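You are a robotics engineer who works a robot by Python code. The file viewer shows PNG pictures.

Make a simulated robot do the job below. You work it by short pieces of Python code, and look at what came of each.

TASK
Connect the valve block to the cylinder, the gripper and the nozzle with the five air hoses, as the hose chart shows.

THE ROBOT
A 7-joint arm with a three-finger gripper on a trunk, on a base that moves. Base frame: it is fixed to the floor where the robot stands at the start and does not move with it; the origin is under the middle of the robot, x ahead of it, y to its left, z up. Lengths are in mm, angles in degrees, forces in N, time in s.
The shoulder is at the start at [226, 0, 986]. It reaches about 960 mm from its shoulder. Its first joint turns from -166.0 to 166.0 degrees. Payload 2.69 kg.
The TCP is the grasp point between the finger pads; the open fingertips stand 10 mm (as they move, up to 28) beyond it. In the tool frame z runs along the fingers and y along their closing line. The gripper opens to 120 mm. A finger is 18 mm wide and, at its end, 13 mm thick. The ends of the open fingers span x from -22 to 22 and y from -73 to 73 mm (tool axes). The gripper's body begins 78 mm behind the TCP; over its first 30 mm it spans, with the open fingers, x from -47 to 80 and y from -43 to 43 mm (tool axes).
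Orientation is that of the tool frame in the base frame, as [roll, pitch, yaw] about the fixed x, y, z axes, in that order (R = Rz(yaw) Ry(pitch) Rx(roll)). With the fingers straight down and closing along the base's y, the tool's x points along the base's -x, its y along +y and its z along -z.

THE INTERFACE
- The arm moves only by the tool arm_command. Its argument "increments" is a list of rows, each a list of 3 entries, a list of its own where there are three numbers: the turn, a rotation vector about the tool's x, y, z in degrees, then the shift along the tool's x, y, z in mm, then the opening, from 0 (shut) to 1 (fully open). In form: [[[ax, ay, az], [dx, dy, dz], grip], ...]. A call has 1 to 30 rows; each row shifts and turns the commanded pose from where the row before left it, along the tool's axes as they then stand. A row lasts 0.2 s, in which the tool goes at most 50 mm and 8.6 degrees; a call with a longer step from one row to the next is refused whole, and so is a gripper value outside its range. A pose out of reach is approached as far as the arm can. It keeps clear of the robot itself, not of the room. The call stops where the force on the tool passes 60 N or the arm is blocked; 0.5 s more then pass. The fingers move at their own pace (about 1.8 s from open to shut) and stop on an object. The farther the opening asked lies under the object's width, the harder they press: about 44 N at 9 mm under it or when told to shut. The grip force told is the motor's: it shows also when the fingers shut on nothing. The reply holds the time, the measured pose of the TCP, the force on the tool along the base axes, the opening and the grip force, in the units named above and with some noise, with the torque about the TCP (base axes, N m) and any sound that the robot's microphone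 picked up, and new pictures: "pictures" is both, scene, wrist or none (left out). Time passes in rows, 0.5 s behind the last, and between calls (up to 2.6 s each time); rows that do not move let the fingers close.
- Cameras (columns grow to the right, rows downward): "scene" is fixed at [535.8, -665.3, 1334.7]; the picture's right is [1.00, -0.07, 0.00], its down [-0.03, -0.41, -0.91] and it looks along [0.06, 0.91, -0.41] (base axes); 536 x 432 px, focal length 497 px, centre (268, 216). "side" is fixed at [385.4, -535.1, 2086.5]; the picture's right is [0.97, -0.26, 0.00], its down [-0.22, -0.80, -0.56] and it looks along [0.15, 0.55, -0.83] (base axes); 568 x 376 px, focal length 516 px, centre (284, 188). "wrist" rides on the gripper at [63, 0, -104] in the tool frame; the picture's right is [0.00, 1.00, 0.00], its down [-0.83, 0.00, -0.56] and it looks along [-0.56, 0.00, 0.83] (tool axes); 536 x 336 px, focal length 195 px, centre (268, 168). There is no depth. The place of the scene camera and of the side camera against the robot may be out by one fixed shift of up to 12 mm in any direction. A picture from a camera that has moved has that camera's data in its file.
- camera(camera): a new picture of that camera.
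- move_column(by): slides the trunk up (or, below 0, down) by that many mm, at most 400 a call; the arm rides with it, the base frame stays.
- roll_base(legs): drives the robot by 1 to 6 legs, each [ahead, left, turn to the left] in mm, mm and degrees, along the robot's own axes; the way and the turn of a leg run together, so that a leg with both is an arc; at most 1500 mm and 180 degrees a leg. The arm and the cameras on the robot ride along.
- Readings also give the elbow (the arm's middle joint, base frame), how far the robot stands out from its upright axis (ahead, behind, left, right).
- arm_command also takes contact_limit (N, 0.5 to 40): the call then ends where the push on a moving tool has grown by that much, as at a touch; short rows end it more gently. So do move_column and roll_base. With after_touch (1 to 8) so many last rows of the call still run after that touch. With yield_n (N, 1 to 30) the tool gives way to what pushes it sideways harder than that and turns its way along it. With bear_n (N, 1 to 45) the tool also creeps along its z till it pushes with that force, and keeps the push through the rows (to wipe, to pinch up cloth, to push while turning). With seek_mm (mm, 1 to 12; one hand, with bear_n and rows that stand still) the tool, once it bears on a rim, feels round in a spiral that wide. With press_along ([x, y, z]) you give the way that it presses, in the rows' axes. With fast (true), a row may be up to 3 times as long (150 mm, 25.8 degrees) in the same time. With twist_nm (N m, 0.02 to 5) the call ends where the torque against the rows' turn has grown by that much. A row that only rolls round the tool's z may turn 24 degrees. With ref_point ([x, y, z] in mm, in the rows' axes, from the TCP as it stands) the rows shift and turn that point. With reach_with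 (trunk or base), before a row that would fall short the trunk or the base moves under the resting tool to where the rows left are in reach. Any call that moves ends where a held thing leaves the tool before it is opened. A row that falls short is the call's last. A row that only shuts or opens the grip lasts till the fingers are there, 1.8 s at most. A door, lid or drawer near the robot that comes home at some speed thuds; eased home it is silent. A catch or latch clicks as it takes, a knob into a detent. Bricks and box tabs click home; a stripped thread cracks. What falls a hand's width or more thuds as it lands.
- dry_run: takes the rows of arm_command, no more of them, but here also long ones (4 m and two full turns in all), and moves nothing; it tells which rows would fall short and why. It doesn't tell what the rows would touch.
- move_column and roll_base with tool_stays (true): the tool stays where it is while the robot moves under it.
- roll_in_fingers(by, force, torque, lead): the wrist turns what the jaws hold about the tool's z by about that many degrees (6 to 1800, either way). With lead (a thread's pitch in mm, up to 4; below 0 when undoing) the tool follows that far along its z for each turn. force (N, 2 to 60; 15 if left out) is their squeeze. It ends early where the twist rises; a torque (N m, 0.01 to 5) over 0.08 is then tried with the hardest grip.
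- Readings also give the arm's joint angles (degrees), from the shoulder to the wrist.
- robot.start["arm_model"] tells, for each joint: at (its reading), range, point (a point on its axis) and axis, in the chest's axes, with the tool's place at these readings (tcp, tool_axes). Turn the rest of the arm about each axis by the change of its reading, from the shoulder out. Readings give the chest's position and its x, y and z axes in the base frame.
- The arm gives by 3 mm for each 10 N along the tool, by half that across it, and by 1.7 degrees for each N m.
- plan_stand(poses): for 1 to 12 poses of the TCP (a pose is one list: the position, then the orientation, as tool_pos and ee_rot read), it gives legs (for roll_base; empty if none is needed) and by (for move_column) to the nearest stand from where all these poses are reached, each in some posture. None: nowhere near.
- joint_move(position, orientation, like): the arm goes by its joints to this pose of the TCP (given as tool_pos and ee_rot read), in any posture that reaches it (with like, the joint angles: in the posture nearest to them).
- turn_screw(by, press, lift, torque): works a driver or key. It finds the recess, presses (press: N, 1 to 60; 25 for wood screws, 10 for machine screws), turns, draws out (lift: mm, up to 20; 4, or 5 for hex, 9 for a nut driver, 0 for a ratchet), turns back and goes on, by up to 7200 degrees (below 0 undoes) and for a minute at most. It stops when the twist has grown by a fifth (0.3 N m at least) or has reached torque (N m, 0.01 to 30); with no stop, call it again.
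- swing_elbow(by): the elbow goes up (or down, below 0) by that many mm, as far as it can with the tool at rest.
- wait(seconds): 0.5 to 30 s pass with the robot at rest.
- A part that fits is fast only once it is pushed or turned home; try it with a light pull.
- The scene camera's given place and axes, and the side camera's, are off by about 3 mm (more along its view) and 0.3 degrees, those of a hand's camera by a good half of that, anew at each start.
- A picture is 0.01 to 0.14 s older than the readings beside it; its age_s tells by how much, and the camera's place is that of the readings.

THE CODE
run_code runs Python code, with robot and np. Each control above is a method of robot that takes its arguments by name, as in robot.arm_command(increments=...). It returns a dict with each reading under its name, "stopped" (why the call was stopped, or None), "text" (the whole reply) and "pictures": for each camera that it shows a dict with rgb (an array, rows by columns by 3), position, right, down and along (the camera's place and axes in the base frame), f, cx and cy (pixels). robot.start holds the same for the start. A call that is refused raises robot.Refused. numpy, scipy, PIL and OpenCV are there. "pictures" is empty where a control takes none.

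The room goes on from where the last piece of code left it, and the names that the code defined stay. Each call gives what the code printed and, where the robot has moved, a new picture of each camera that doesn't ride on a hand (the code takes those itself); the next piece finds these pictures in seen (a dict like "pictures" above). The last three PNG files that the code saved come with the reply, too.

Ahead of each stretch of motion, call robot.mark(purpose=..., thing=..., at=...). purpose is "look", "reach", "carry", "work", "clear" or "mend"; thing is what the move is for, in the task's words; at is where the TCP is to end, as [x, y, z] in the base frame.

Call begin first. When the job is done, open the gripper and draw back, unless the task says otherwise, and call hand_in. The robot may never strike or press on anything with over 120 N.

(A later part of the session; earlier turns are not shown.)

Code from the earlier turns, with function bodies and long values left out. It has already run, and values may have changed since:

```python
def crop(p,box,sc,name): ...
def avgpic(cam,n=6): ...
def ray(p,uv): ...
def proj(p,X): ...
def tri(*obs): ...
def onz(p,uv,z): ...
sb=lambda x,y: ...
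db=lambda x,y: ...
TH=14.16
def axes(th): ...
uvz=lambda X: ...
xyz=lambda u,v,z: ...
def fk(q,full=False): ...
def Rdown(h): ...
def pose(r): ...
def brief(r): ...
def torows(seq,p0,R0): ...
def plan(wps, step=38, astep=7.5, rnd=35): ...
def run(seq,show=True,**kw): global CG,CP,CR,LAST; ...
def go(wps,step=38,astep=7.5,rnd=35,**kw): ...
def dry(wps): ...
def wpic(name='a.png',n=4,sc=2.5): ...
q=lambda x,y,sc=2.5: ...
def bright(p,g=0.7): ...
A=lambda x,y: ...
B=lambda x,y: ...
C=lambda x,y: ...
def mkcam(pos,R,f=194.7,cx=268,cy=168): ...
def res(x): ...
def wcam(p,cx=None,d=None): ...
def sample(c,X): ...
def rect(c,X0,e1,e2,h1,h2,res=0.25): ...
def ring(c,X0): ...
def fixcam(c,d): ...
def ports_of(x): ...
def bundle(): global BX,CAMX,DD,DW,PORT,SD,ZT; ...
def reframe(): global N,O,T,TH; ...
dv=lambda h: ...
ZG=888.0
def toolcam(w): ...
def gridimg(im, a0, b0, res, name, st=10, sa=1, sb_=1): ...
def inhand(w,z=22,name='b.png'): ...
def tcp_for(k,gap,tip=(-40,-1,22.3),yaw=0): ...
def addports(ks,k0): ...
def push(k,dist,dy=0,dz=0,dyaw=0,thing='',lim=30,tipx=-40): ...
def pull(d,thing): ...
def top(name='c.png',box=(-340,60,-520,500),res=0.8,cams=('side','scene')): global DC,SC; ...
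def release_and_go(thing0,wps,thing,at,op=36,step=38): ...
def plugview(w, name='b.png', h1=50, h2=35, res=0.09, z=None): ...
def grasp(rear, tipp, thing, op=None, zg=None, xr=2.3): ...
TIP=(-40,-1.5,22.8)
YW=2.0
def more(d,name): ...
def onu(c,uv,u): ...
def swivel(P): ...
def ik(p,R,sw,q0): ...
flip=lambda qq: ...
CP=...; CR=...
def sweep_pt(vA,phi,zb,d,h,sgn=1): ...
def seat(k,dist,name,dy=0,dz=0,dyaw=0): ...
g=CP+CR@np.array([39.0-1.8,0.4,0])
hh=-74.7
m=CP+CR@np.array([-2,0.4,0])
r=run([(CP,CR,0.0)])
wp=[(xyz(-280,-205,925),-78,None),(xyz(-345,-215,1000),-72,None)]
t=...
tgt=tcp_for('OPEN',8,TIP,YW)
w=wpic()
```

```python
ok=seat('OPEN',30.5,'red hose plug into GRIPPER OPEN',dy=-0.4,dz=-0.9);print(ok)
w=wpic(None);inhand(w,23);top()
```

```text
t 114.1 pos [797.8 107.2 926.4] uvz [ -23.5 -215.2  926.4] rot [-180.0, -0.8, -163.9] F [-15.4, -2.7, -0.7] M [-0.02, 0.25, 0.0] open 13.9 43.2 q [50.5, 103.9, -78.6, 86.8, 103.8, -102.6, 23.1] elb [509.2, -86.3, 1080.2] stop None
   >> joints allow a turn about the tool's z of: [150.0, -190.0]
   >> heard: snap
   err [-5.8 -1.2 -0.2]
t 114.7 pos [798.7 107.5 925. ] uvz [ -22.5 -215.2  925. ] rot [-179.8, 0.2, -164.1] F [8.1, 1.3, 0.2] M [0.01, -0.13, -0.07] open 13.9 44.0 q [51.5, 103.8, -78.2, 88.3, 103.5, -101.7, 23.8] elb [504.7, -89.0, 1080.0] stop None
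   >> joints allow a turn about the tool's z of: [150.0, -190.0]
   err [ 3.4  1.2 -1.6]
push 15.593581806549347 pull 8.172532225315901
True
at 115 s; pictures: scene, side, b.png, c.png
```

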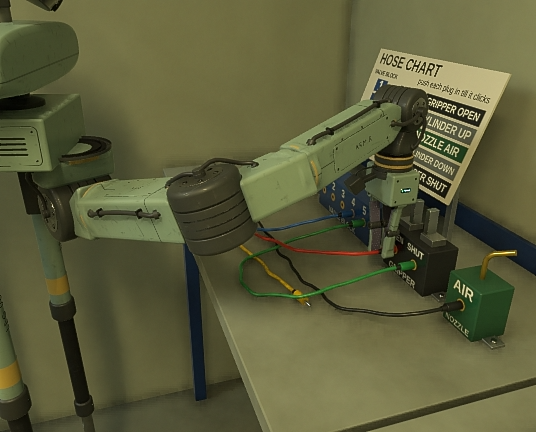

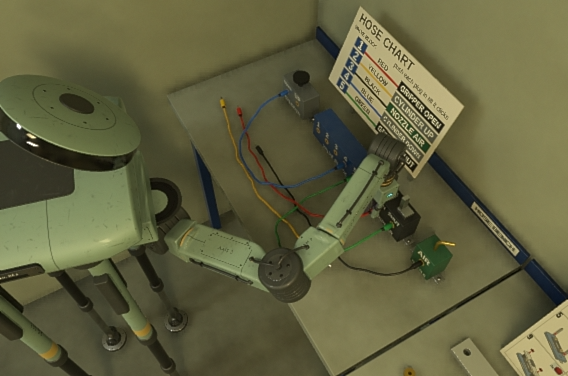

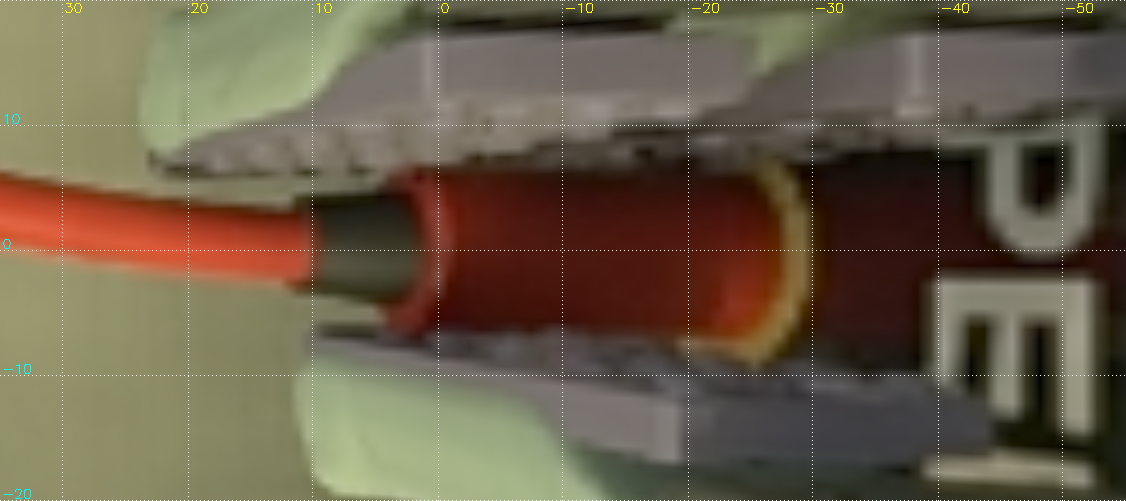

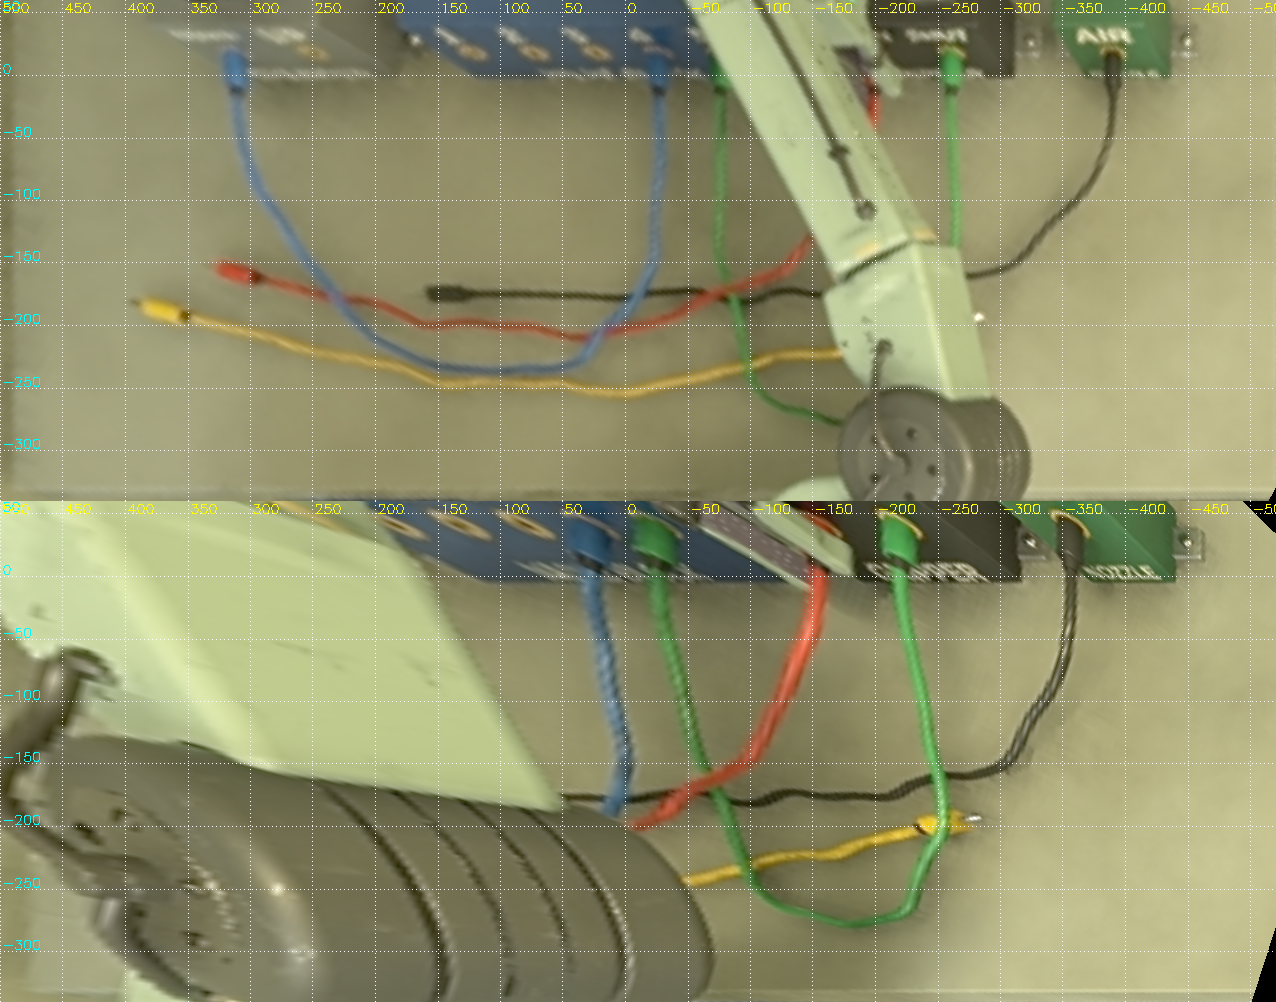

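```python
release_and_go('red hose',[(xyz(-150,80,962),85,22),(xyz(-174,131,921),103,22)],'black hose, left plug',xyz(-174,131,ZG),op=26)
w=wpic();plugview(w)
```

```text
t 120.0 pos [566.3 406.4 920.8] uvz [-175.   131.4  920.8] rot [179.8, 0.2, -76.9] F [-0.8, 0.3, -0.7] M [-0.01, 0.0, 0.0] open 22.3 0.1 q [23.0, 102.5, -70.0, 118.6, 111.0, -100.8, -3.2] elb [595.1, 55.5, 1074.9] stop None
   >> joints allow a turn about the tool's z of: [180.0, -170.0]
   err [-1.1  0.1 -0.2]
at 120 s; pictures: scene, side, a.png, b.png
```

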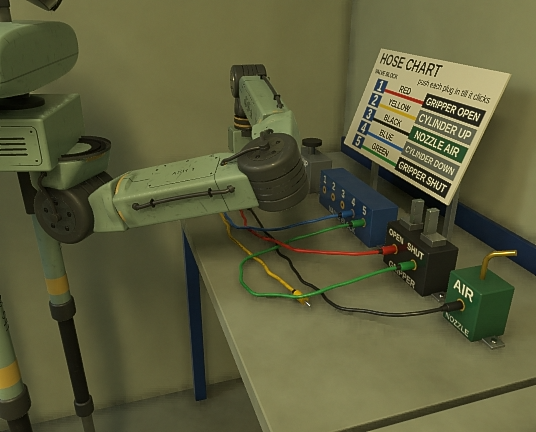

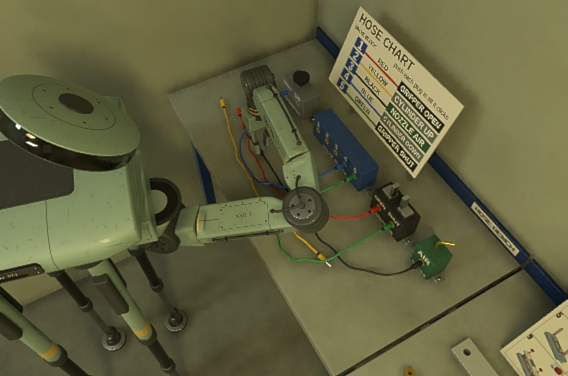

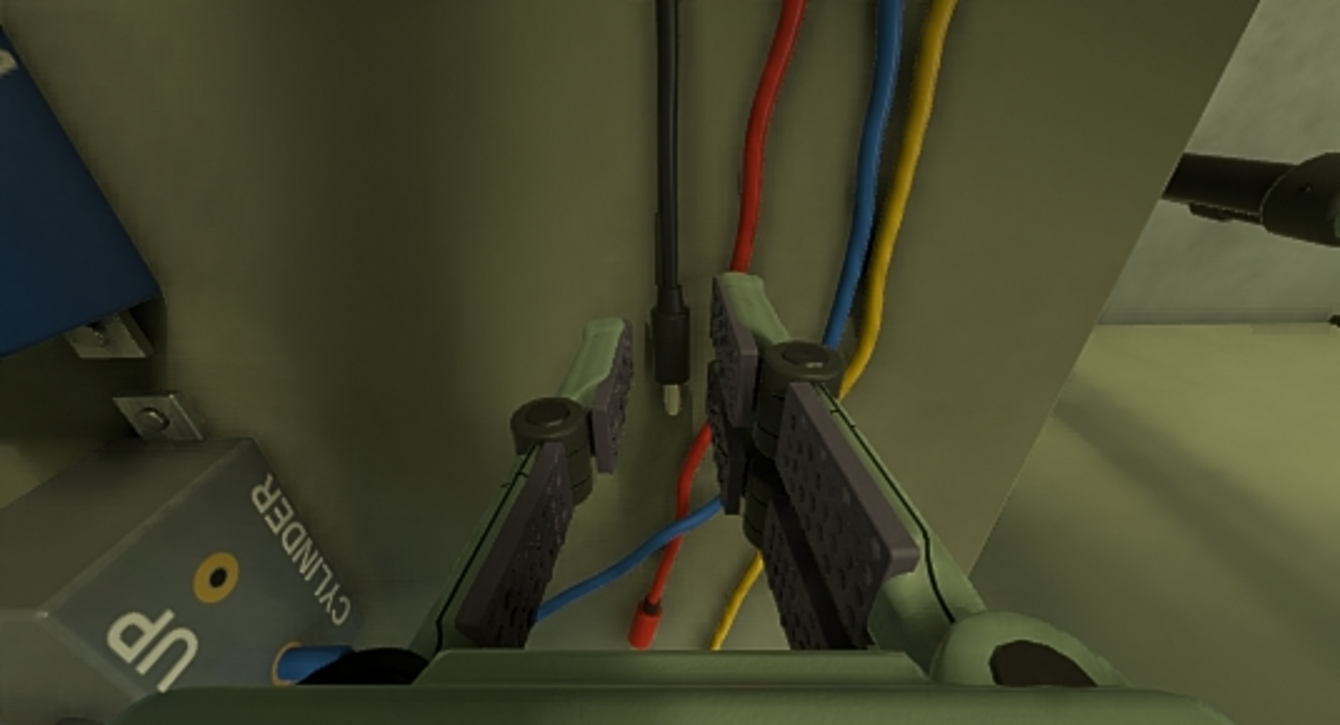

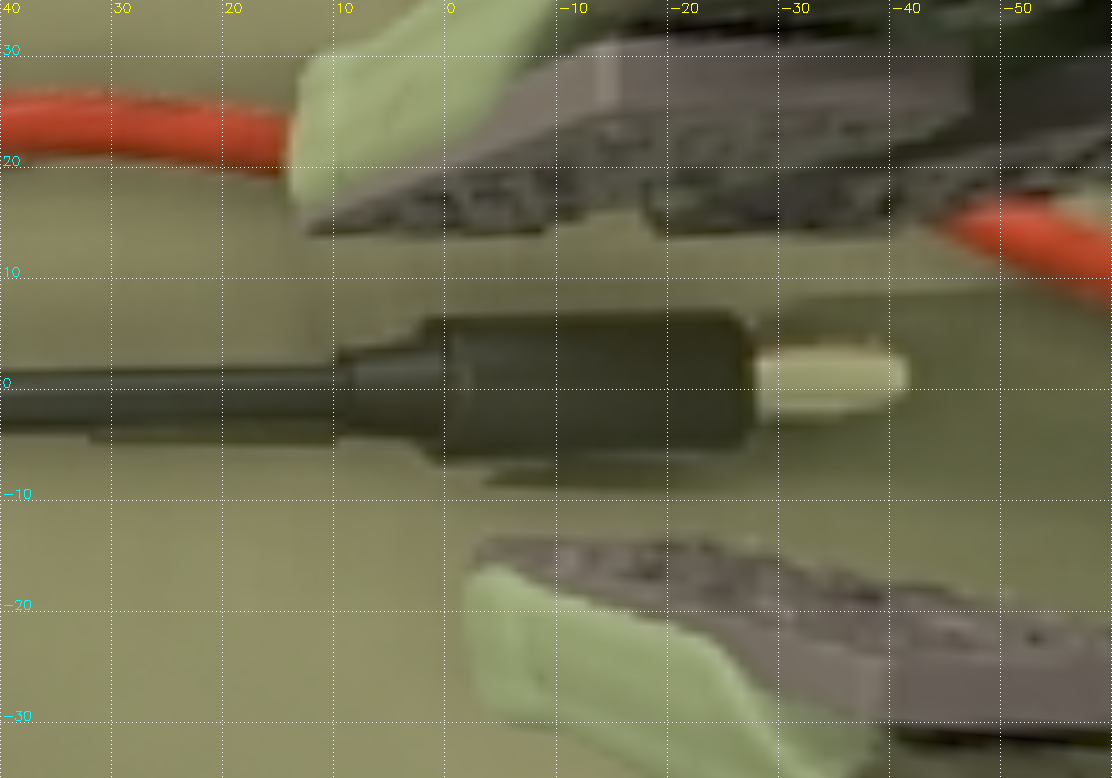

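```python
r=grasp((1.6,-1.0),(-40,0.0),'black hose, left plug',xr=1.9,op=19)
w=wpic(None);inhand(w,22.7,'c.png')
if 12.5<r['opening']<16.5 and abs(r['ft_force'][2])<3:
    tgt=tcp_for('3',8,TIP,YW)
    robot.mark(purpose='carry',thing='black hose, plug for valve port 3',at=tgt.tolist())
    go([(xyz(-160,128,910),96,None),(xyz(-85,55,928),48,None),(tgt,TH+YW,None)],step=30)
    w=wpic();inhand(w,22.8)
    h=addports(['3','1'],'3')
```

```text
t 121.8 pos [568.4 406.9 889.2] uvz [-172.9  131.4  889.2] rot [-180.0, 0.1, -75.6] F [0.2, -0.4, 2.2] M [0.0, -0.04, 0.01] open 13.6 43.0 q [23.4, 100.4, -73.6, 120.9, 107.5, -98.2, -4.1] elb [598.4, 51.9, 1063.0] stop None
   >> joints allow a turn about the tool's z of: [180.0, -170.0]
   err [0.1 0.1 1.2]
t 125.1 pos [722.1 310.8 926.7] uvz [-47.3   0.7 926.7] rot [-179.9, 0.3, -163.9] F [-0.4, 0.3, -1.0] M [-0.02, 0.0, 0.04] open 13.6 44.0 q [35.5, 109.0, -79.4, 100.6, 110.5, -96.3, 51.9] elb [555.9, -4.6, 1108.5] stop None
   >> joints allow a turn about the tool's z of: [120.0, -220.0]
   err [0.6 0.8 1. ]
3 [-0.   0.   1.1] [8.9 3.8 0.7] True
1 [ 0.  -0.2  1. ] [9.  3.8 0.8] True
ports [14.1, 0.04, 903.0, 250.09, 0.0, -245.16, -400.6, 47.99] zt 858.43 cam [62.3, -0.49, -102.34, 0.08, -0.15, -0.01, 27.71, 9.92] 
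sig [0.05, 0.28, 0.52, 0.42, 0.25, 0.27, 0.35, 0.08, 0.79, 0.26, 0.21, 0.44, 0.07, 0.12, 0.06, 0.52, 0.4] rms 0.48886666077125496 [-1.1 -1.8 -7.  -0.2 -0.2 -0.1] [ -1.6   2.1 -10.5  -0.    0.1  -0. ]
[[ 0.  -0.   0.  -0.  -0.   0. ]
 [-0.  -0.  -0.   0.  -0.   0. ]
 [-0.   0.  -0.  -0.  -0.   0. ]
 [-0.2 -0.1 -0.5 -0.   0.  -0. ]]
hole in tool [-47.4, -2.24, 23.45] true-cmd [0.4 0.7 0.5]
at 125 s; pictures: scene, side, c.png, a.png, b.png
```

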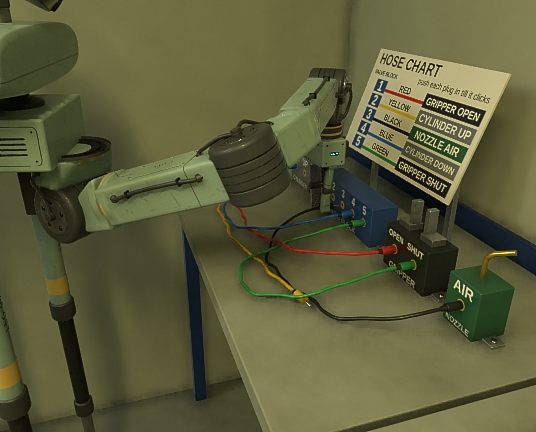

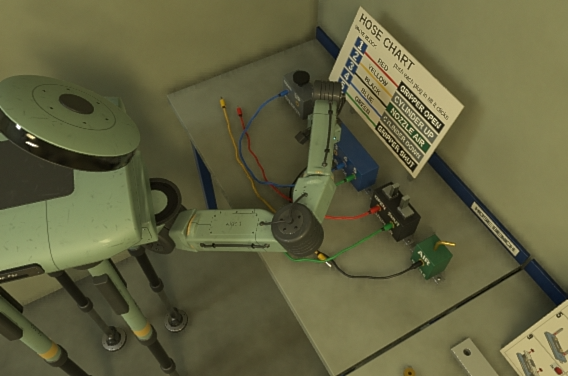

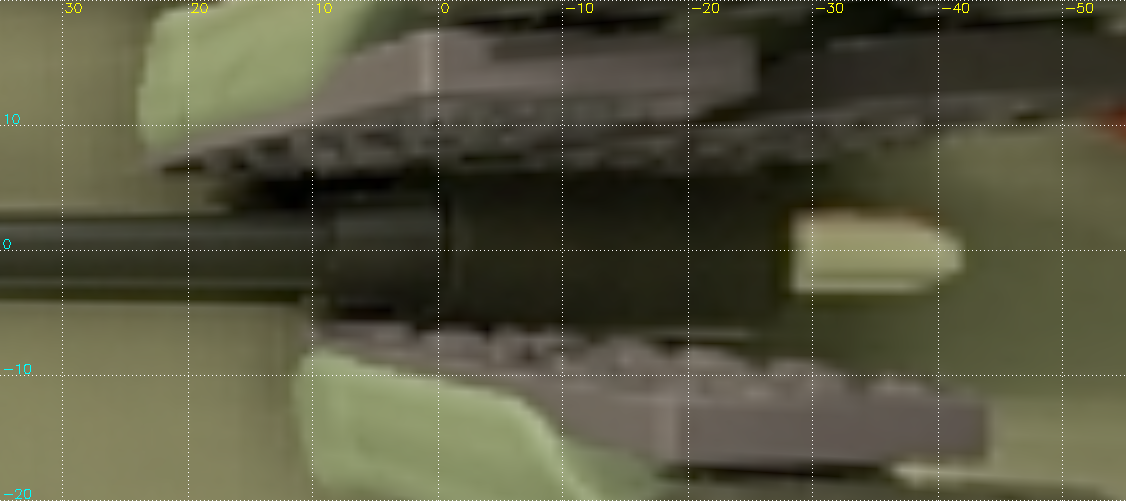

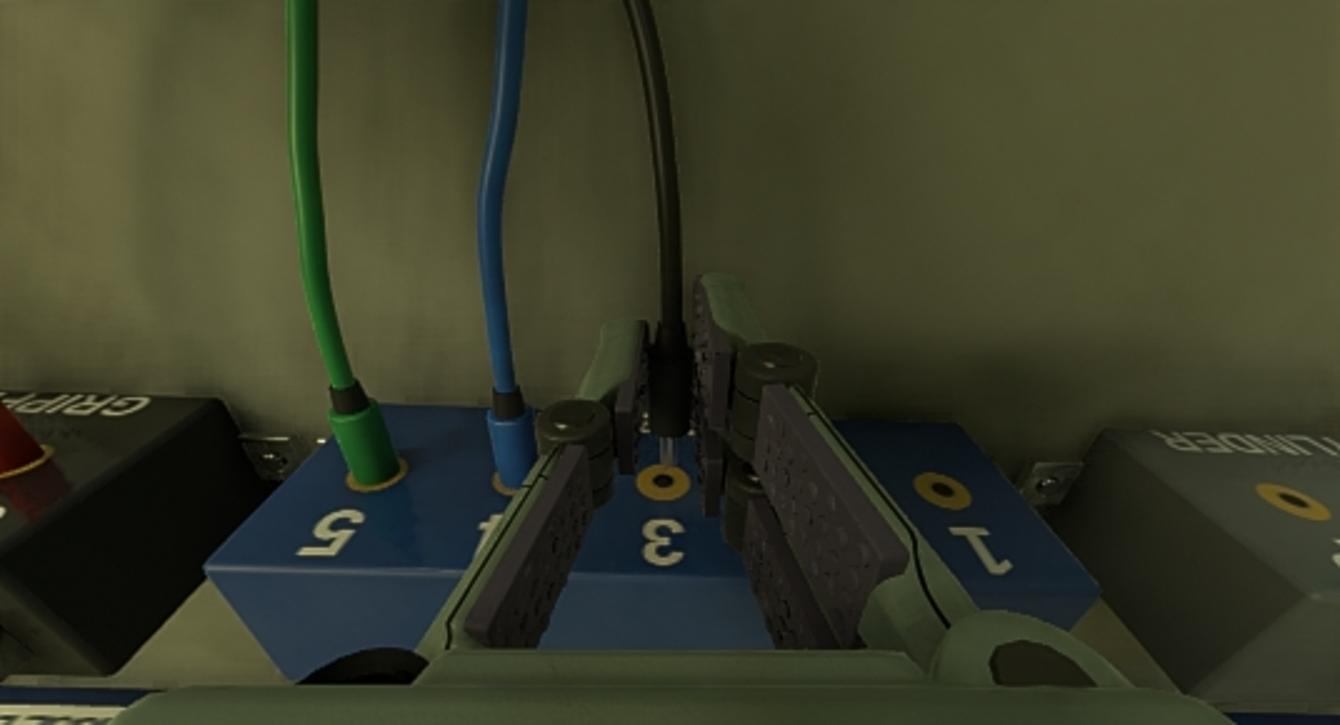

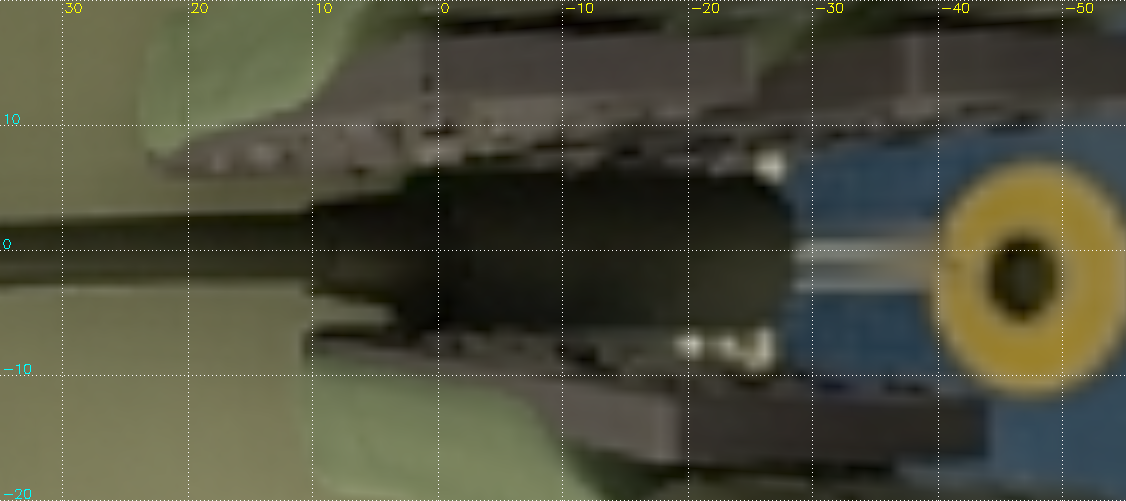

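```python
ok=seat('3',29.2,'black hose plug into valve port 3',dy=-1.1,dz=0.1,dyaw=-0.7);print(ok)
w=wpic(None);inhand(w,23);top()
```

```text
t 127.1 pos [744.4 315.8 927.7] uvz [-24.4   0.1 927.7] rot [-179.9, -0.7, -164.7] F [-14.5, -5.7, 1.7] M [-0.06, 0.22, -0.04] open 14.0 43.9 q [32.3, 109.2, -81.5, 94.4, 110.4, -97.1, 49.3] elb [565.6, 9.4, 1109.7] stop None
   >> joints allow a turn about the tool's z of: [130.0, -220.0]
   >> heard: snap
   err [-5.6 -0.8  2.1]
t 127.7 pos [745.  315.8 926.4] uvz [-23.9  -0.1 926.4] rot [180.0, 0.3, -164.8] F [3.9, 2.5, 1.7] M [0.07, -0.15, 0.01] open 14.0 43.8 q [33.1, 109.2, -81.0, 95.6, 109.9, -96.4, 50.0] elb [564.6, 5.2, 1107.7] stop None
   >> joints allow a turn about the tool's z of: [120.0, -220.0]
   err [3.3 1.3 0.8]
push 15.451840382825523 pull 4.391605329236144
True
at 128 s; pictures: scene, side, b.png, c.png
```

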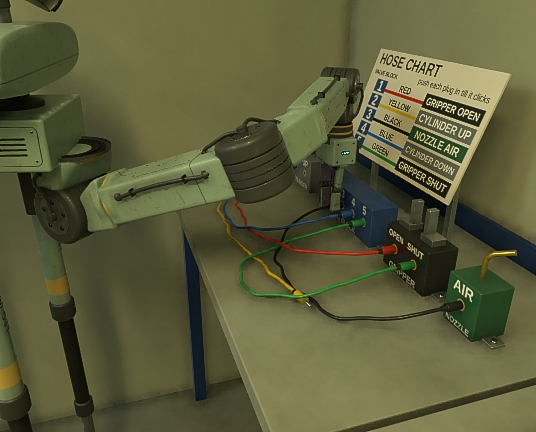

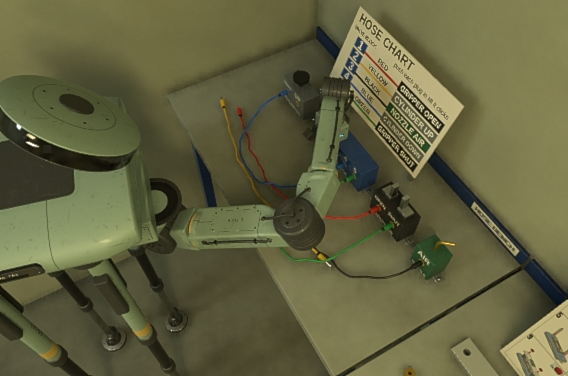

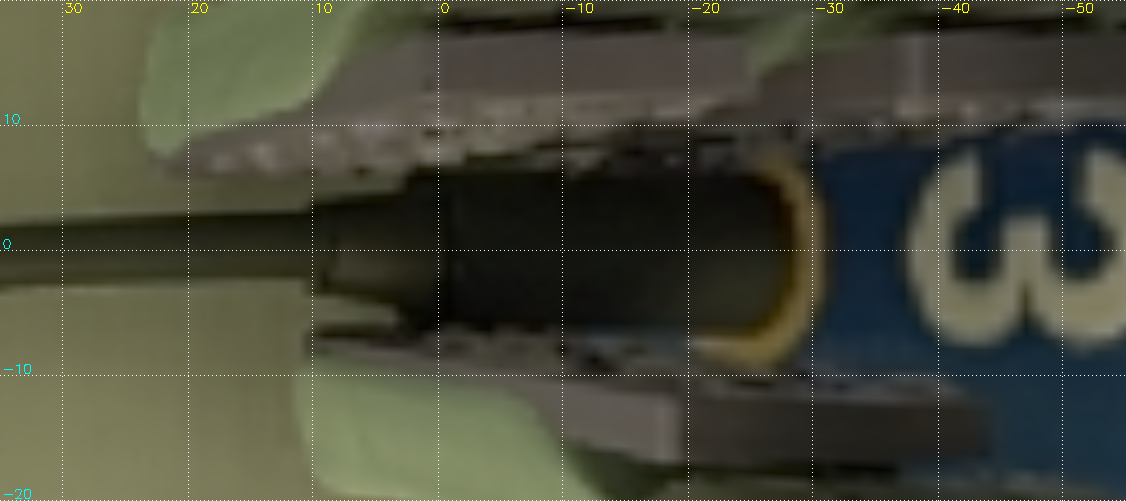

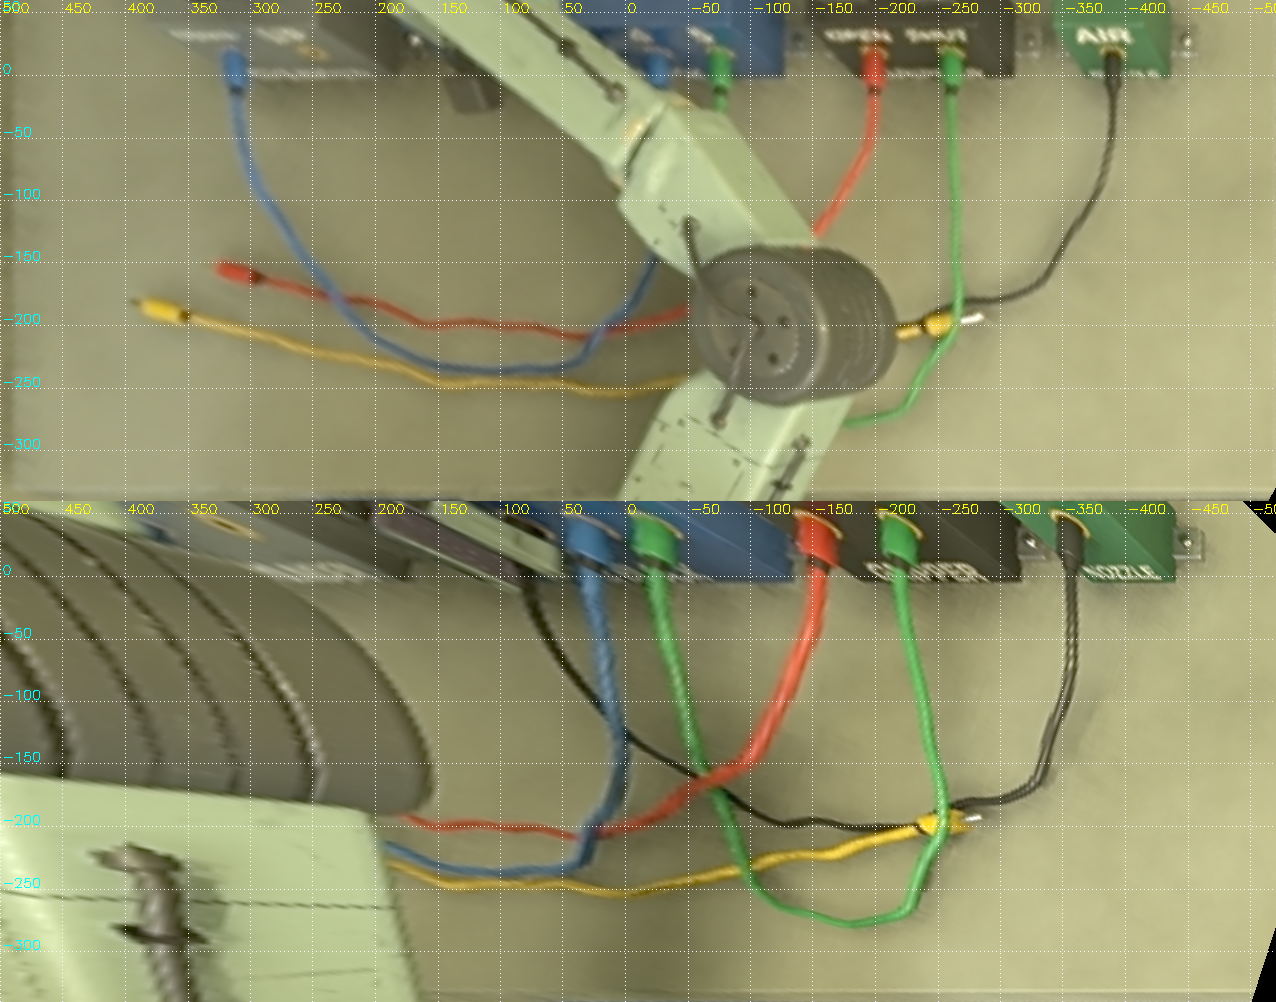

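```python
release_and_go('black hose',[(xyz(-135,255,960),78,28),(xyz(-159.5,303,921),92,28)],'red hose, left plug',xyz(-159.5,303,ZG),op=26)
w=wpic();plugview(w)
```

```text
t 132.8 pos [539.  576.9 921.5] uvz [-160.   303.4  921.5] rot [-179.9, -0.2, -88.0] F [0.0, 0.4, 0.8] M [0.03, -0.03, 0.0] open 26.4 0.1 q [-5.2, 107.1, -79.7, 97.0, 108.3, -97.9, 13.1] elb [599.1, 225.5, 1098.7] stop None
   >> joints allow a turn about the tool's z of: [160.0, -180.0]
   err [-0.6  0.2  0.5]
at 133 s; pictures: scene, side, a.png, b.png
```

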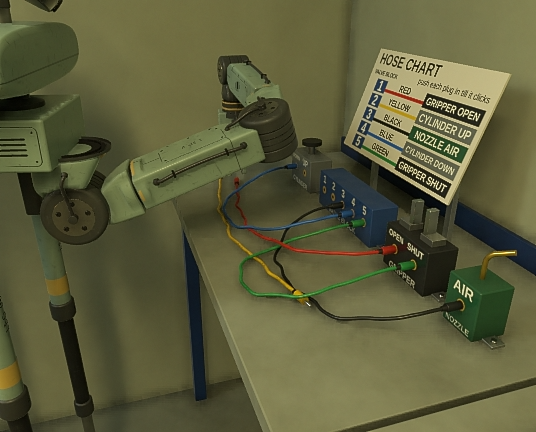

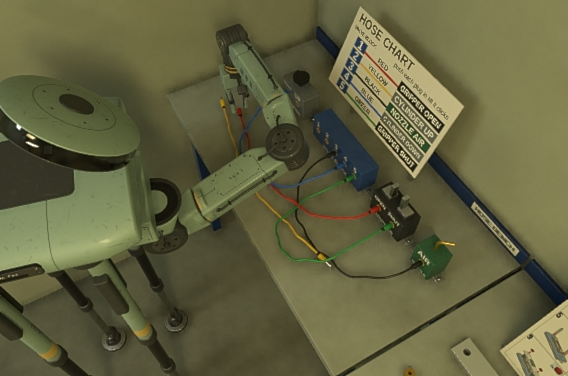

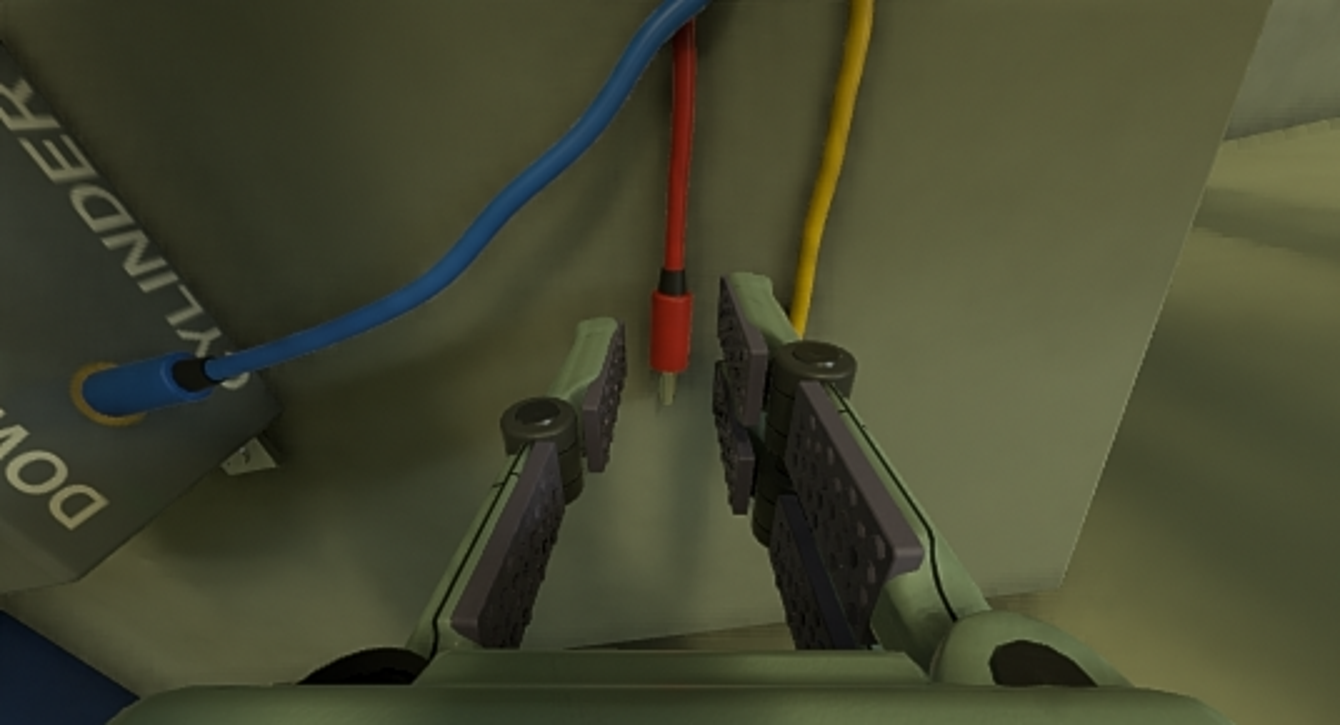

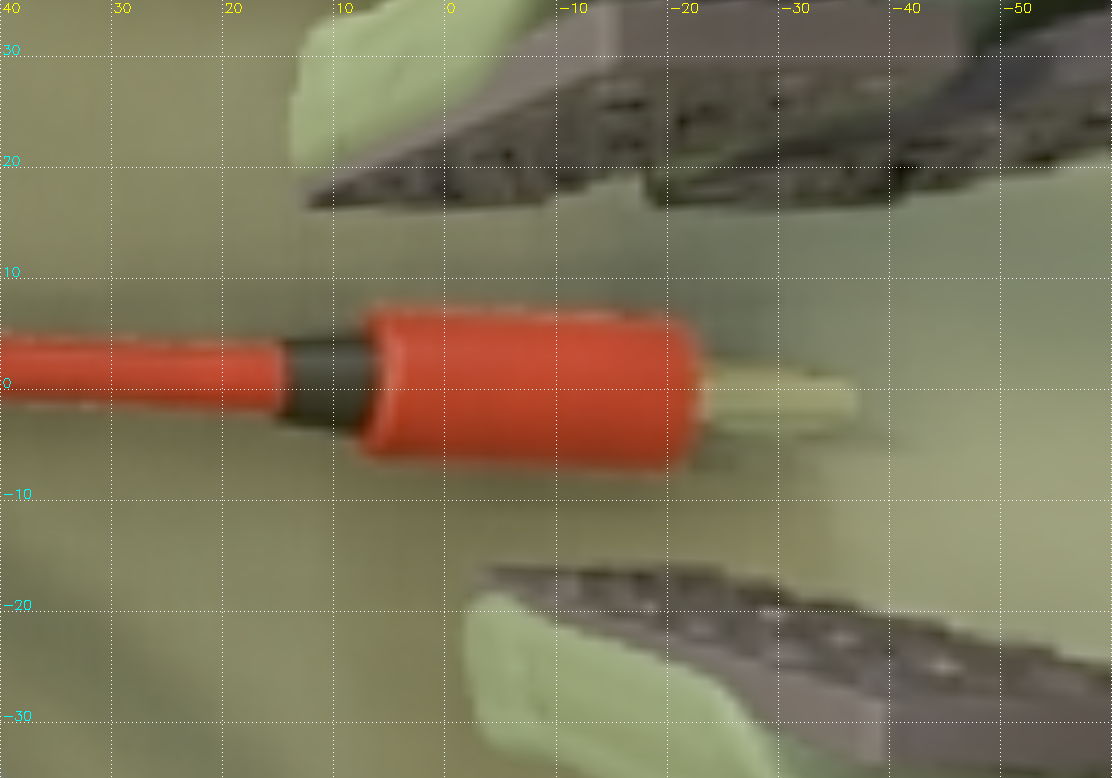

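```python
r=grasp((6.4,0.6),(-37,-0.6),'red hose, left plug',xr=1.9)
w=wpic(None);inhand(w,22.7,'a.png')
SW=[sweep_pt(-215,16,893,556,100),sweep_pt(-215,22,940,570,112),sweep_pt(-215,32,990,574,120),sweep_pt(-215,43,1015,575,120)]
tgt=tcp_for('1',8,TIP,YW)
t=robot.dry_run(increments=torows([(p,Rdown(h),0) for p,h,_ in SW+[(xyz(-230,140,1005),62,None),(tgt,16,None)]],CP,CR))['text'];print(t)
if t.startswith('every') and 12.5<r['opening']<16.5:
    robot.mark(purpose='carry',thing='red hose, plug for valve port 1, round the blue loop',at=tgt.tolist())
    go(SW,step=26)
    p=avgpic('scene',3);crop(p,(100,80,440,340),3.5,'b.png')
    p=avgpic('side',3);crop(p,(120,40,440,300),3.5,'c.png')
```

```text
t 134.9 pos [538.6 572.1 888. ] uvz [-161.6  298.8  888. ] rot [-179.7, -0.1, -89.4] F [0.5, 0.6, -0.2] M [0.0, -0.01, 0.02] open 14.2 37.9 q [-3.9, 104.9, -82.1, 100.3, 106.0, -94.9, 15.4] elb [602.9, 219.5, 1082.7] stop None
   >> joints allow a turn about the tool's z of: [160.0, -190.0]
   err [-0.6 -0.1  0. ]
every row is in reach
t 138.4 pos [ 308.2  419.  1037.6] uvz [-422.3  206.5 1037.6] rot [179.9, 0.1, -60.2] F [0.5, -0.9, -0.4] M [0.01, -0.03, -0.01] open 14.2 44.2 q [-1.0, 116.8, -48.0, 125.9, 137.2, -102.5, 23.2] elb [570.1, 192.5, 1169.3] stop None
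   >> joints allow a turn about the tool's z of: [150.0, -200.0]
   err [-0.8 -0.8 -0.1]
at 139 s; pictures: scene, side, a.png, b.png, c.png
```

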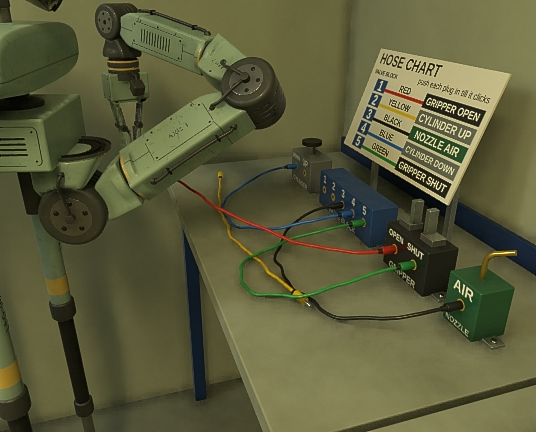

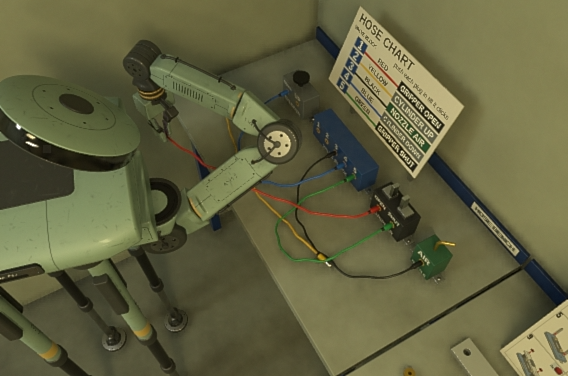

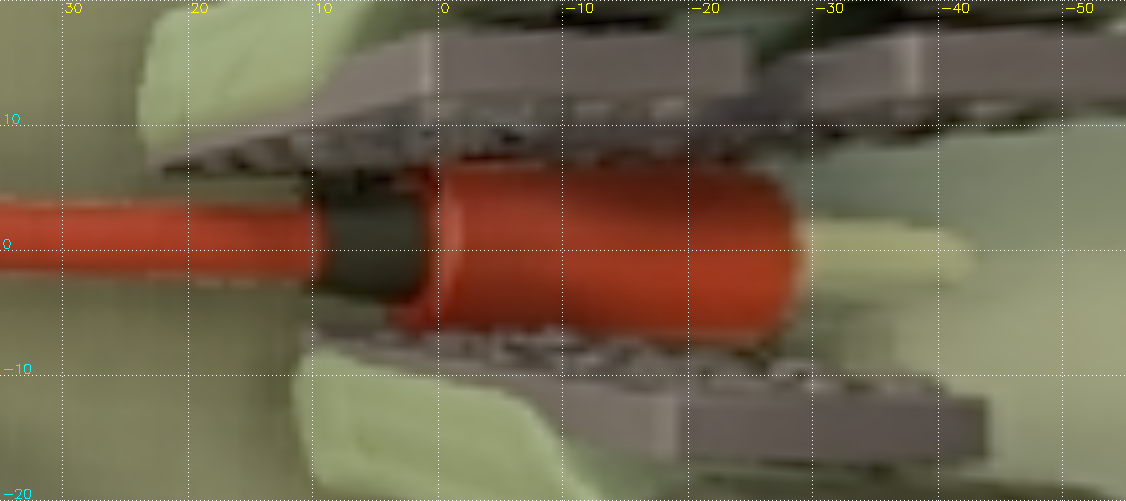

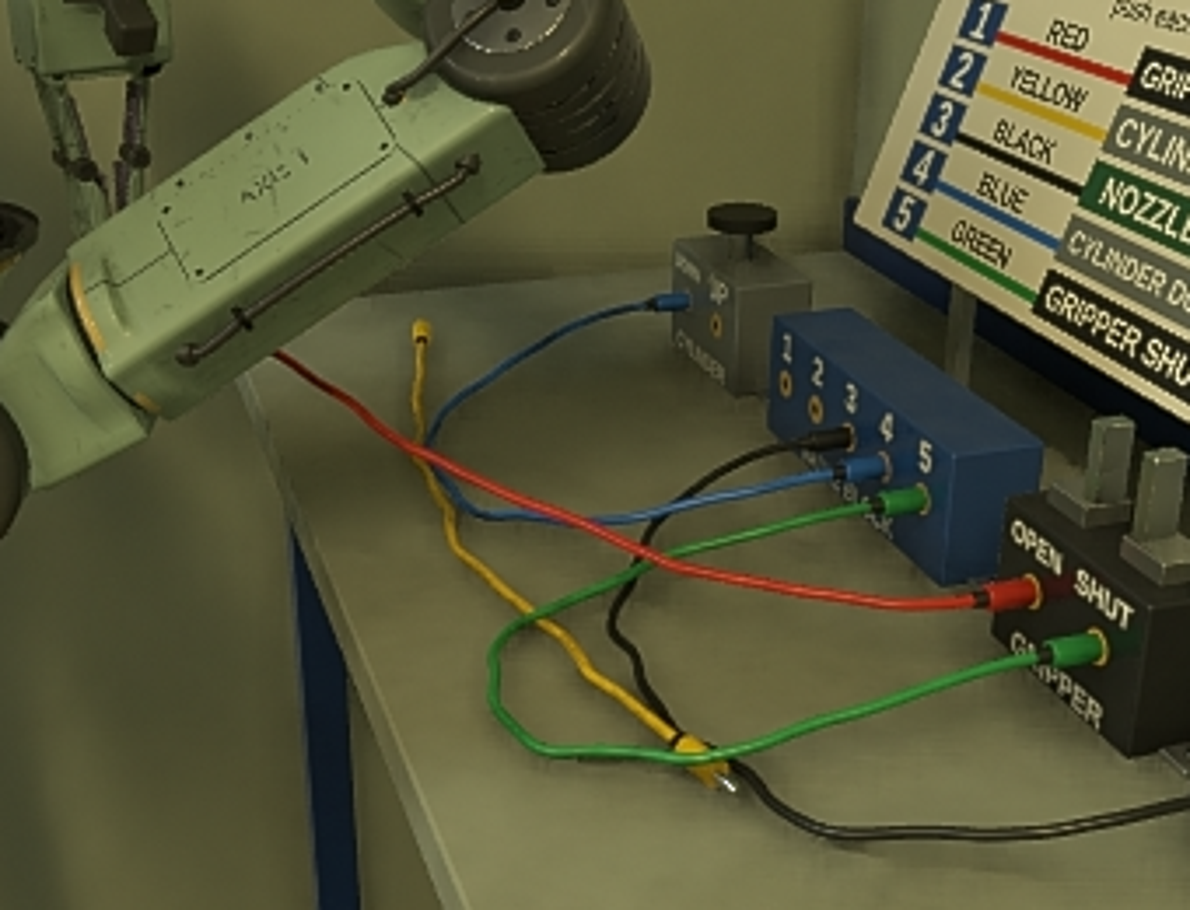

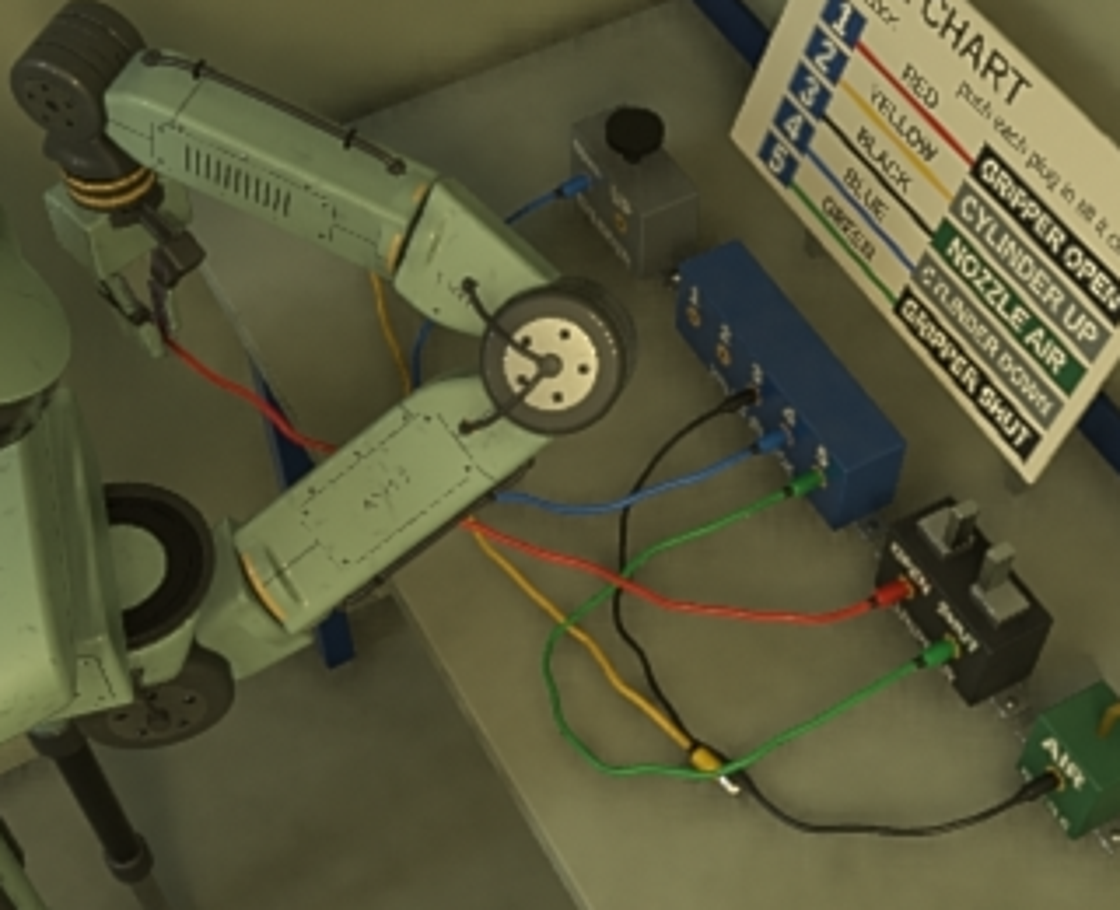

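```python
robot.mark(purpose='carry',thing='red hose, plug for valve port 1',at=tgt.tolist())
go([(xyz(-220,190,1010),72,None),(xyz(-80,115,955),24,None),(tgt,TH+YW,None)],step=30,rnd=45)
w=wpic();inhand(w,22.6)
h=addports(['1','UP'],'1');top()
```

```text
t 142.3 pos [698.3 403.8 926.5] uvz [-47.7  96.7 926.5] rot [-179.9, -0.2, -163.7] F [-0.8, -0.3, -0.2] M [0.01, -0.01, 0.01] open 14.2 43.7 q [22.7, 111.5, -82.5, 96.6, 112.4, -94.6, 60.0] elb [580.4, 63.7, 1117.2] stop None
   >> joints allow a turn about the tool's z of: [110.0, -230.0]
   err [0.2 0.6 0.7]
1 [-0.   0.3 -0.2] [8.9 3.8 0.7] True
UP [ 0.   1.2 -0.8] [9.  4.  0.9] True
ports [14.11, -0.04, 902.99, 250.16, 0.03, -245.15, -400.62, 47.99] zt 858.42 cam [62.29, -0.48, -102.34, 0.08, -0.14, -0.0, 27.71, 9.92] 
sig [0.05, 0.27, 0.52, 0.39, 0.22, 0.27, 0.35, 0.08, 0.78, 0.25, 0.2, 0.44, 0.06, 0.11, 0.06, 0.52, 0.4] rms 0.4778706640008475 [-1.1 -1.9 -6.9 -0.2 -0.2 -0.1] [ -1.5   2.  -10.4  -0.    0.1  -0. ]
[[ 0.  -0.   0.  -0.   0.   0. ]
 [-0.  -0.  -0.  -0.  -0.   0. ]
 [-0.  -0.   0.  -0.   0.   0. ]
 [ 0.3 -0.1 -0.1  0.   0.  -0.1]]
hole in tool [-47.43, -2.17, 23.26] true-cmd [0.5 0.5 0.6]
at 142 s; pictures: scene, side, a.png, b.png, c.png
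```

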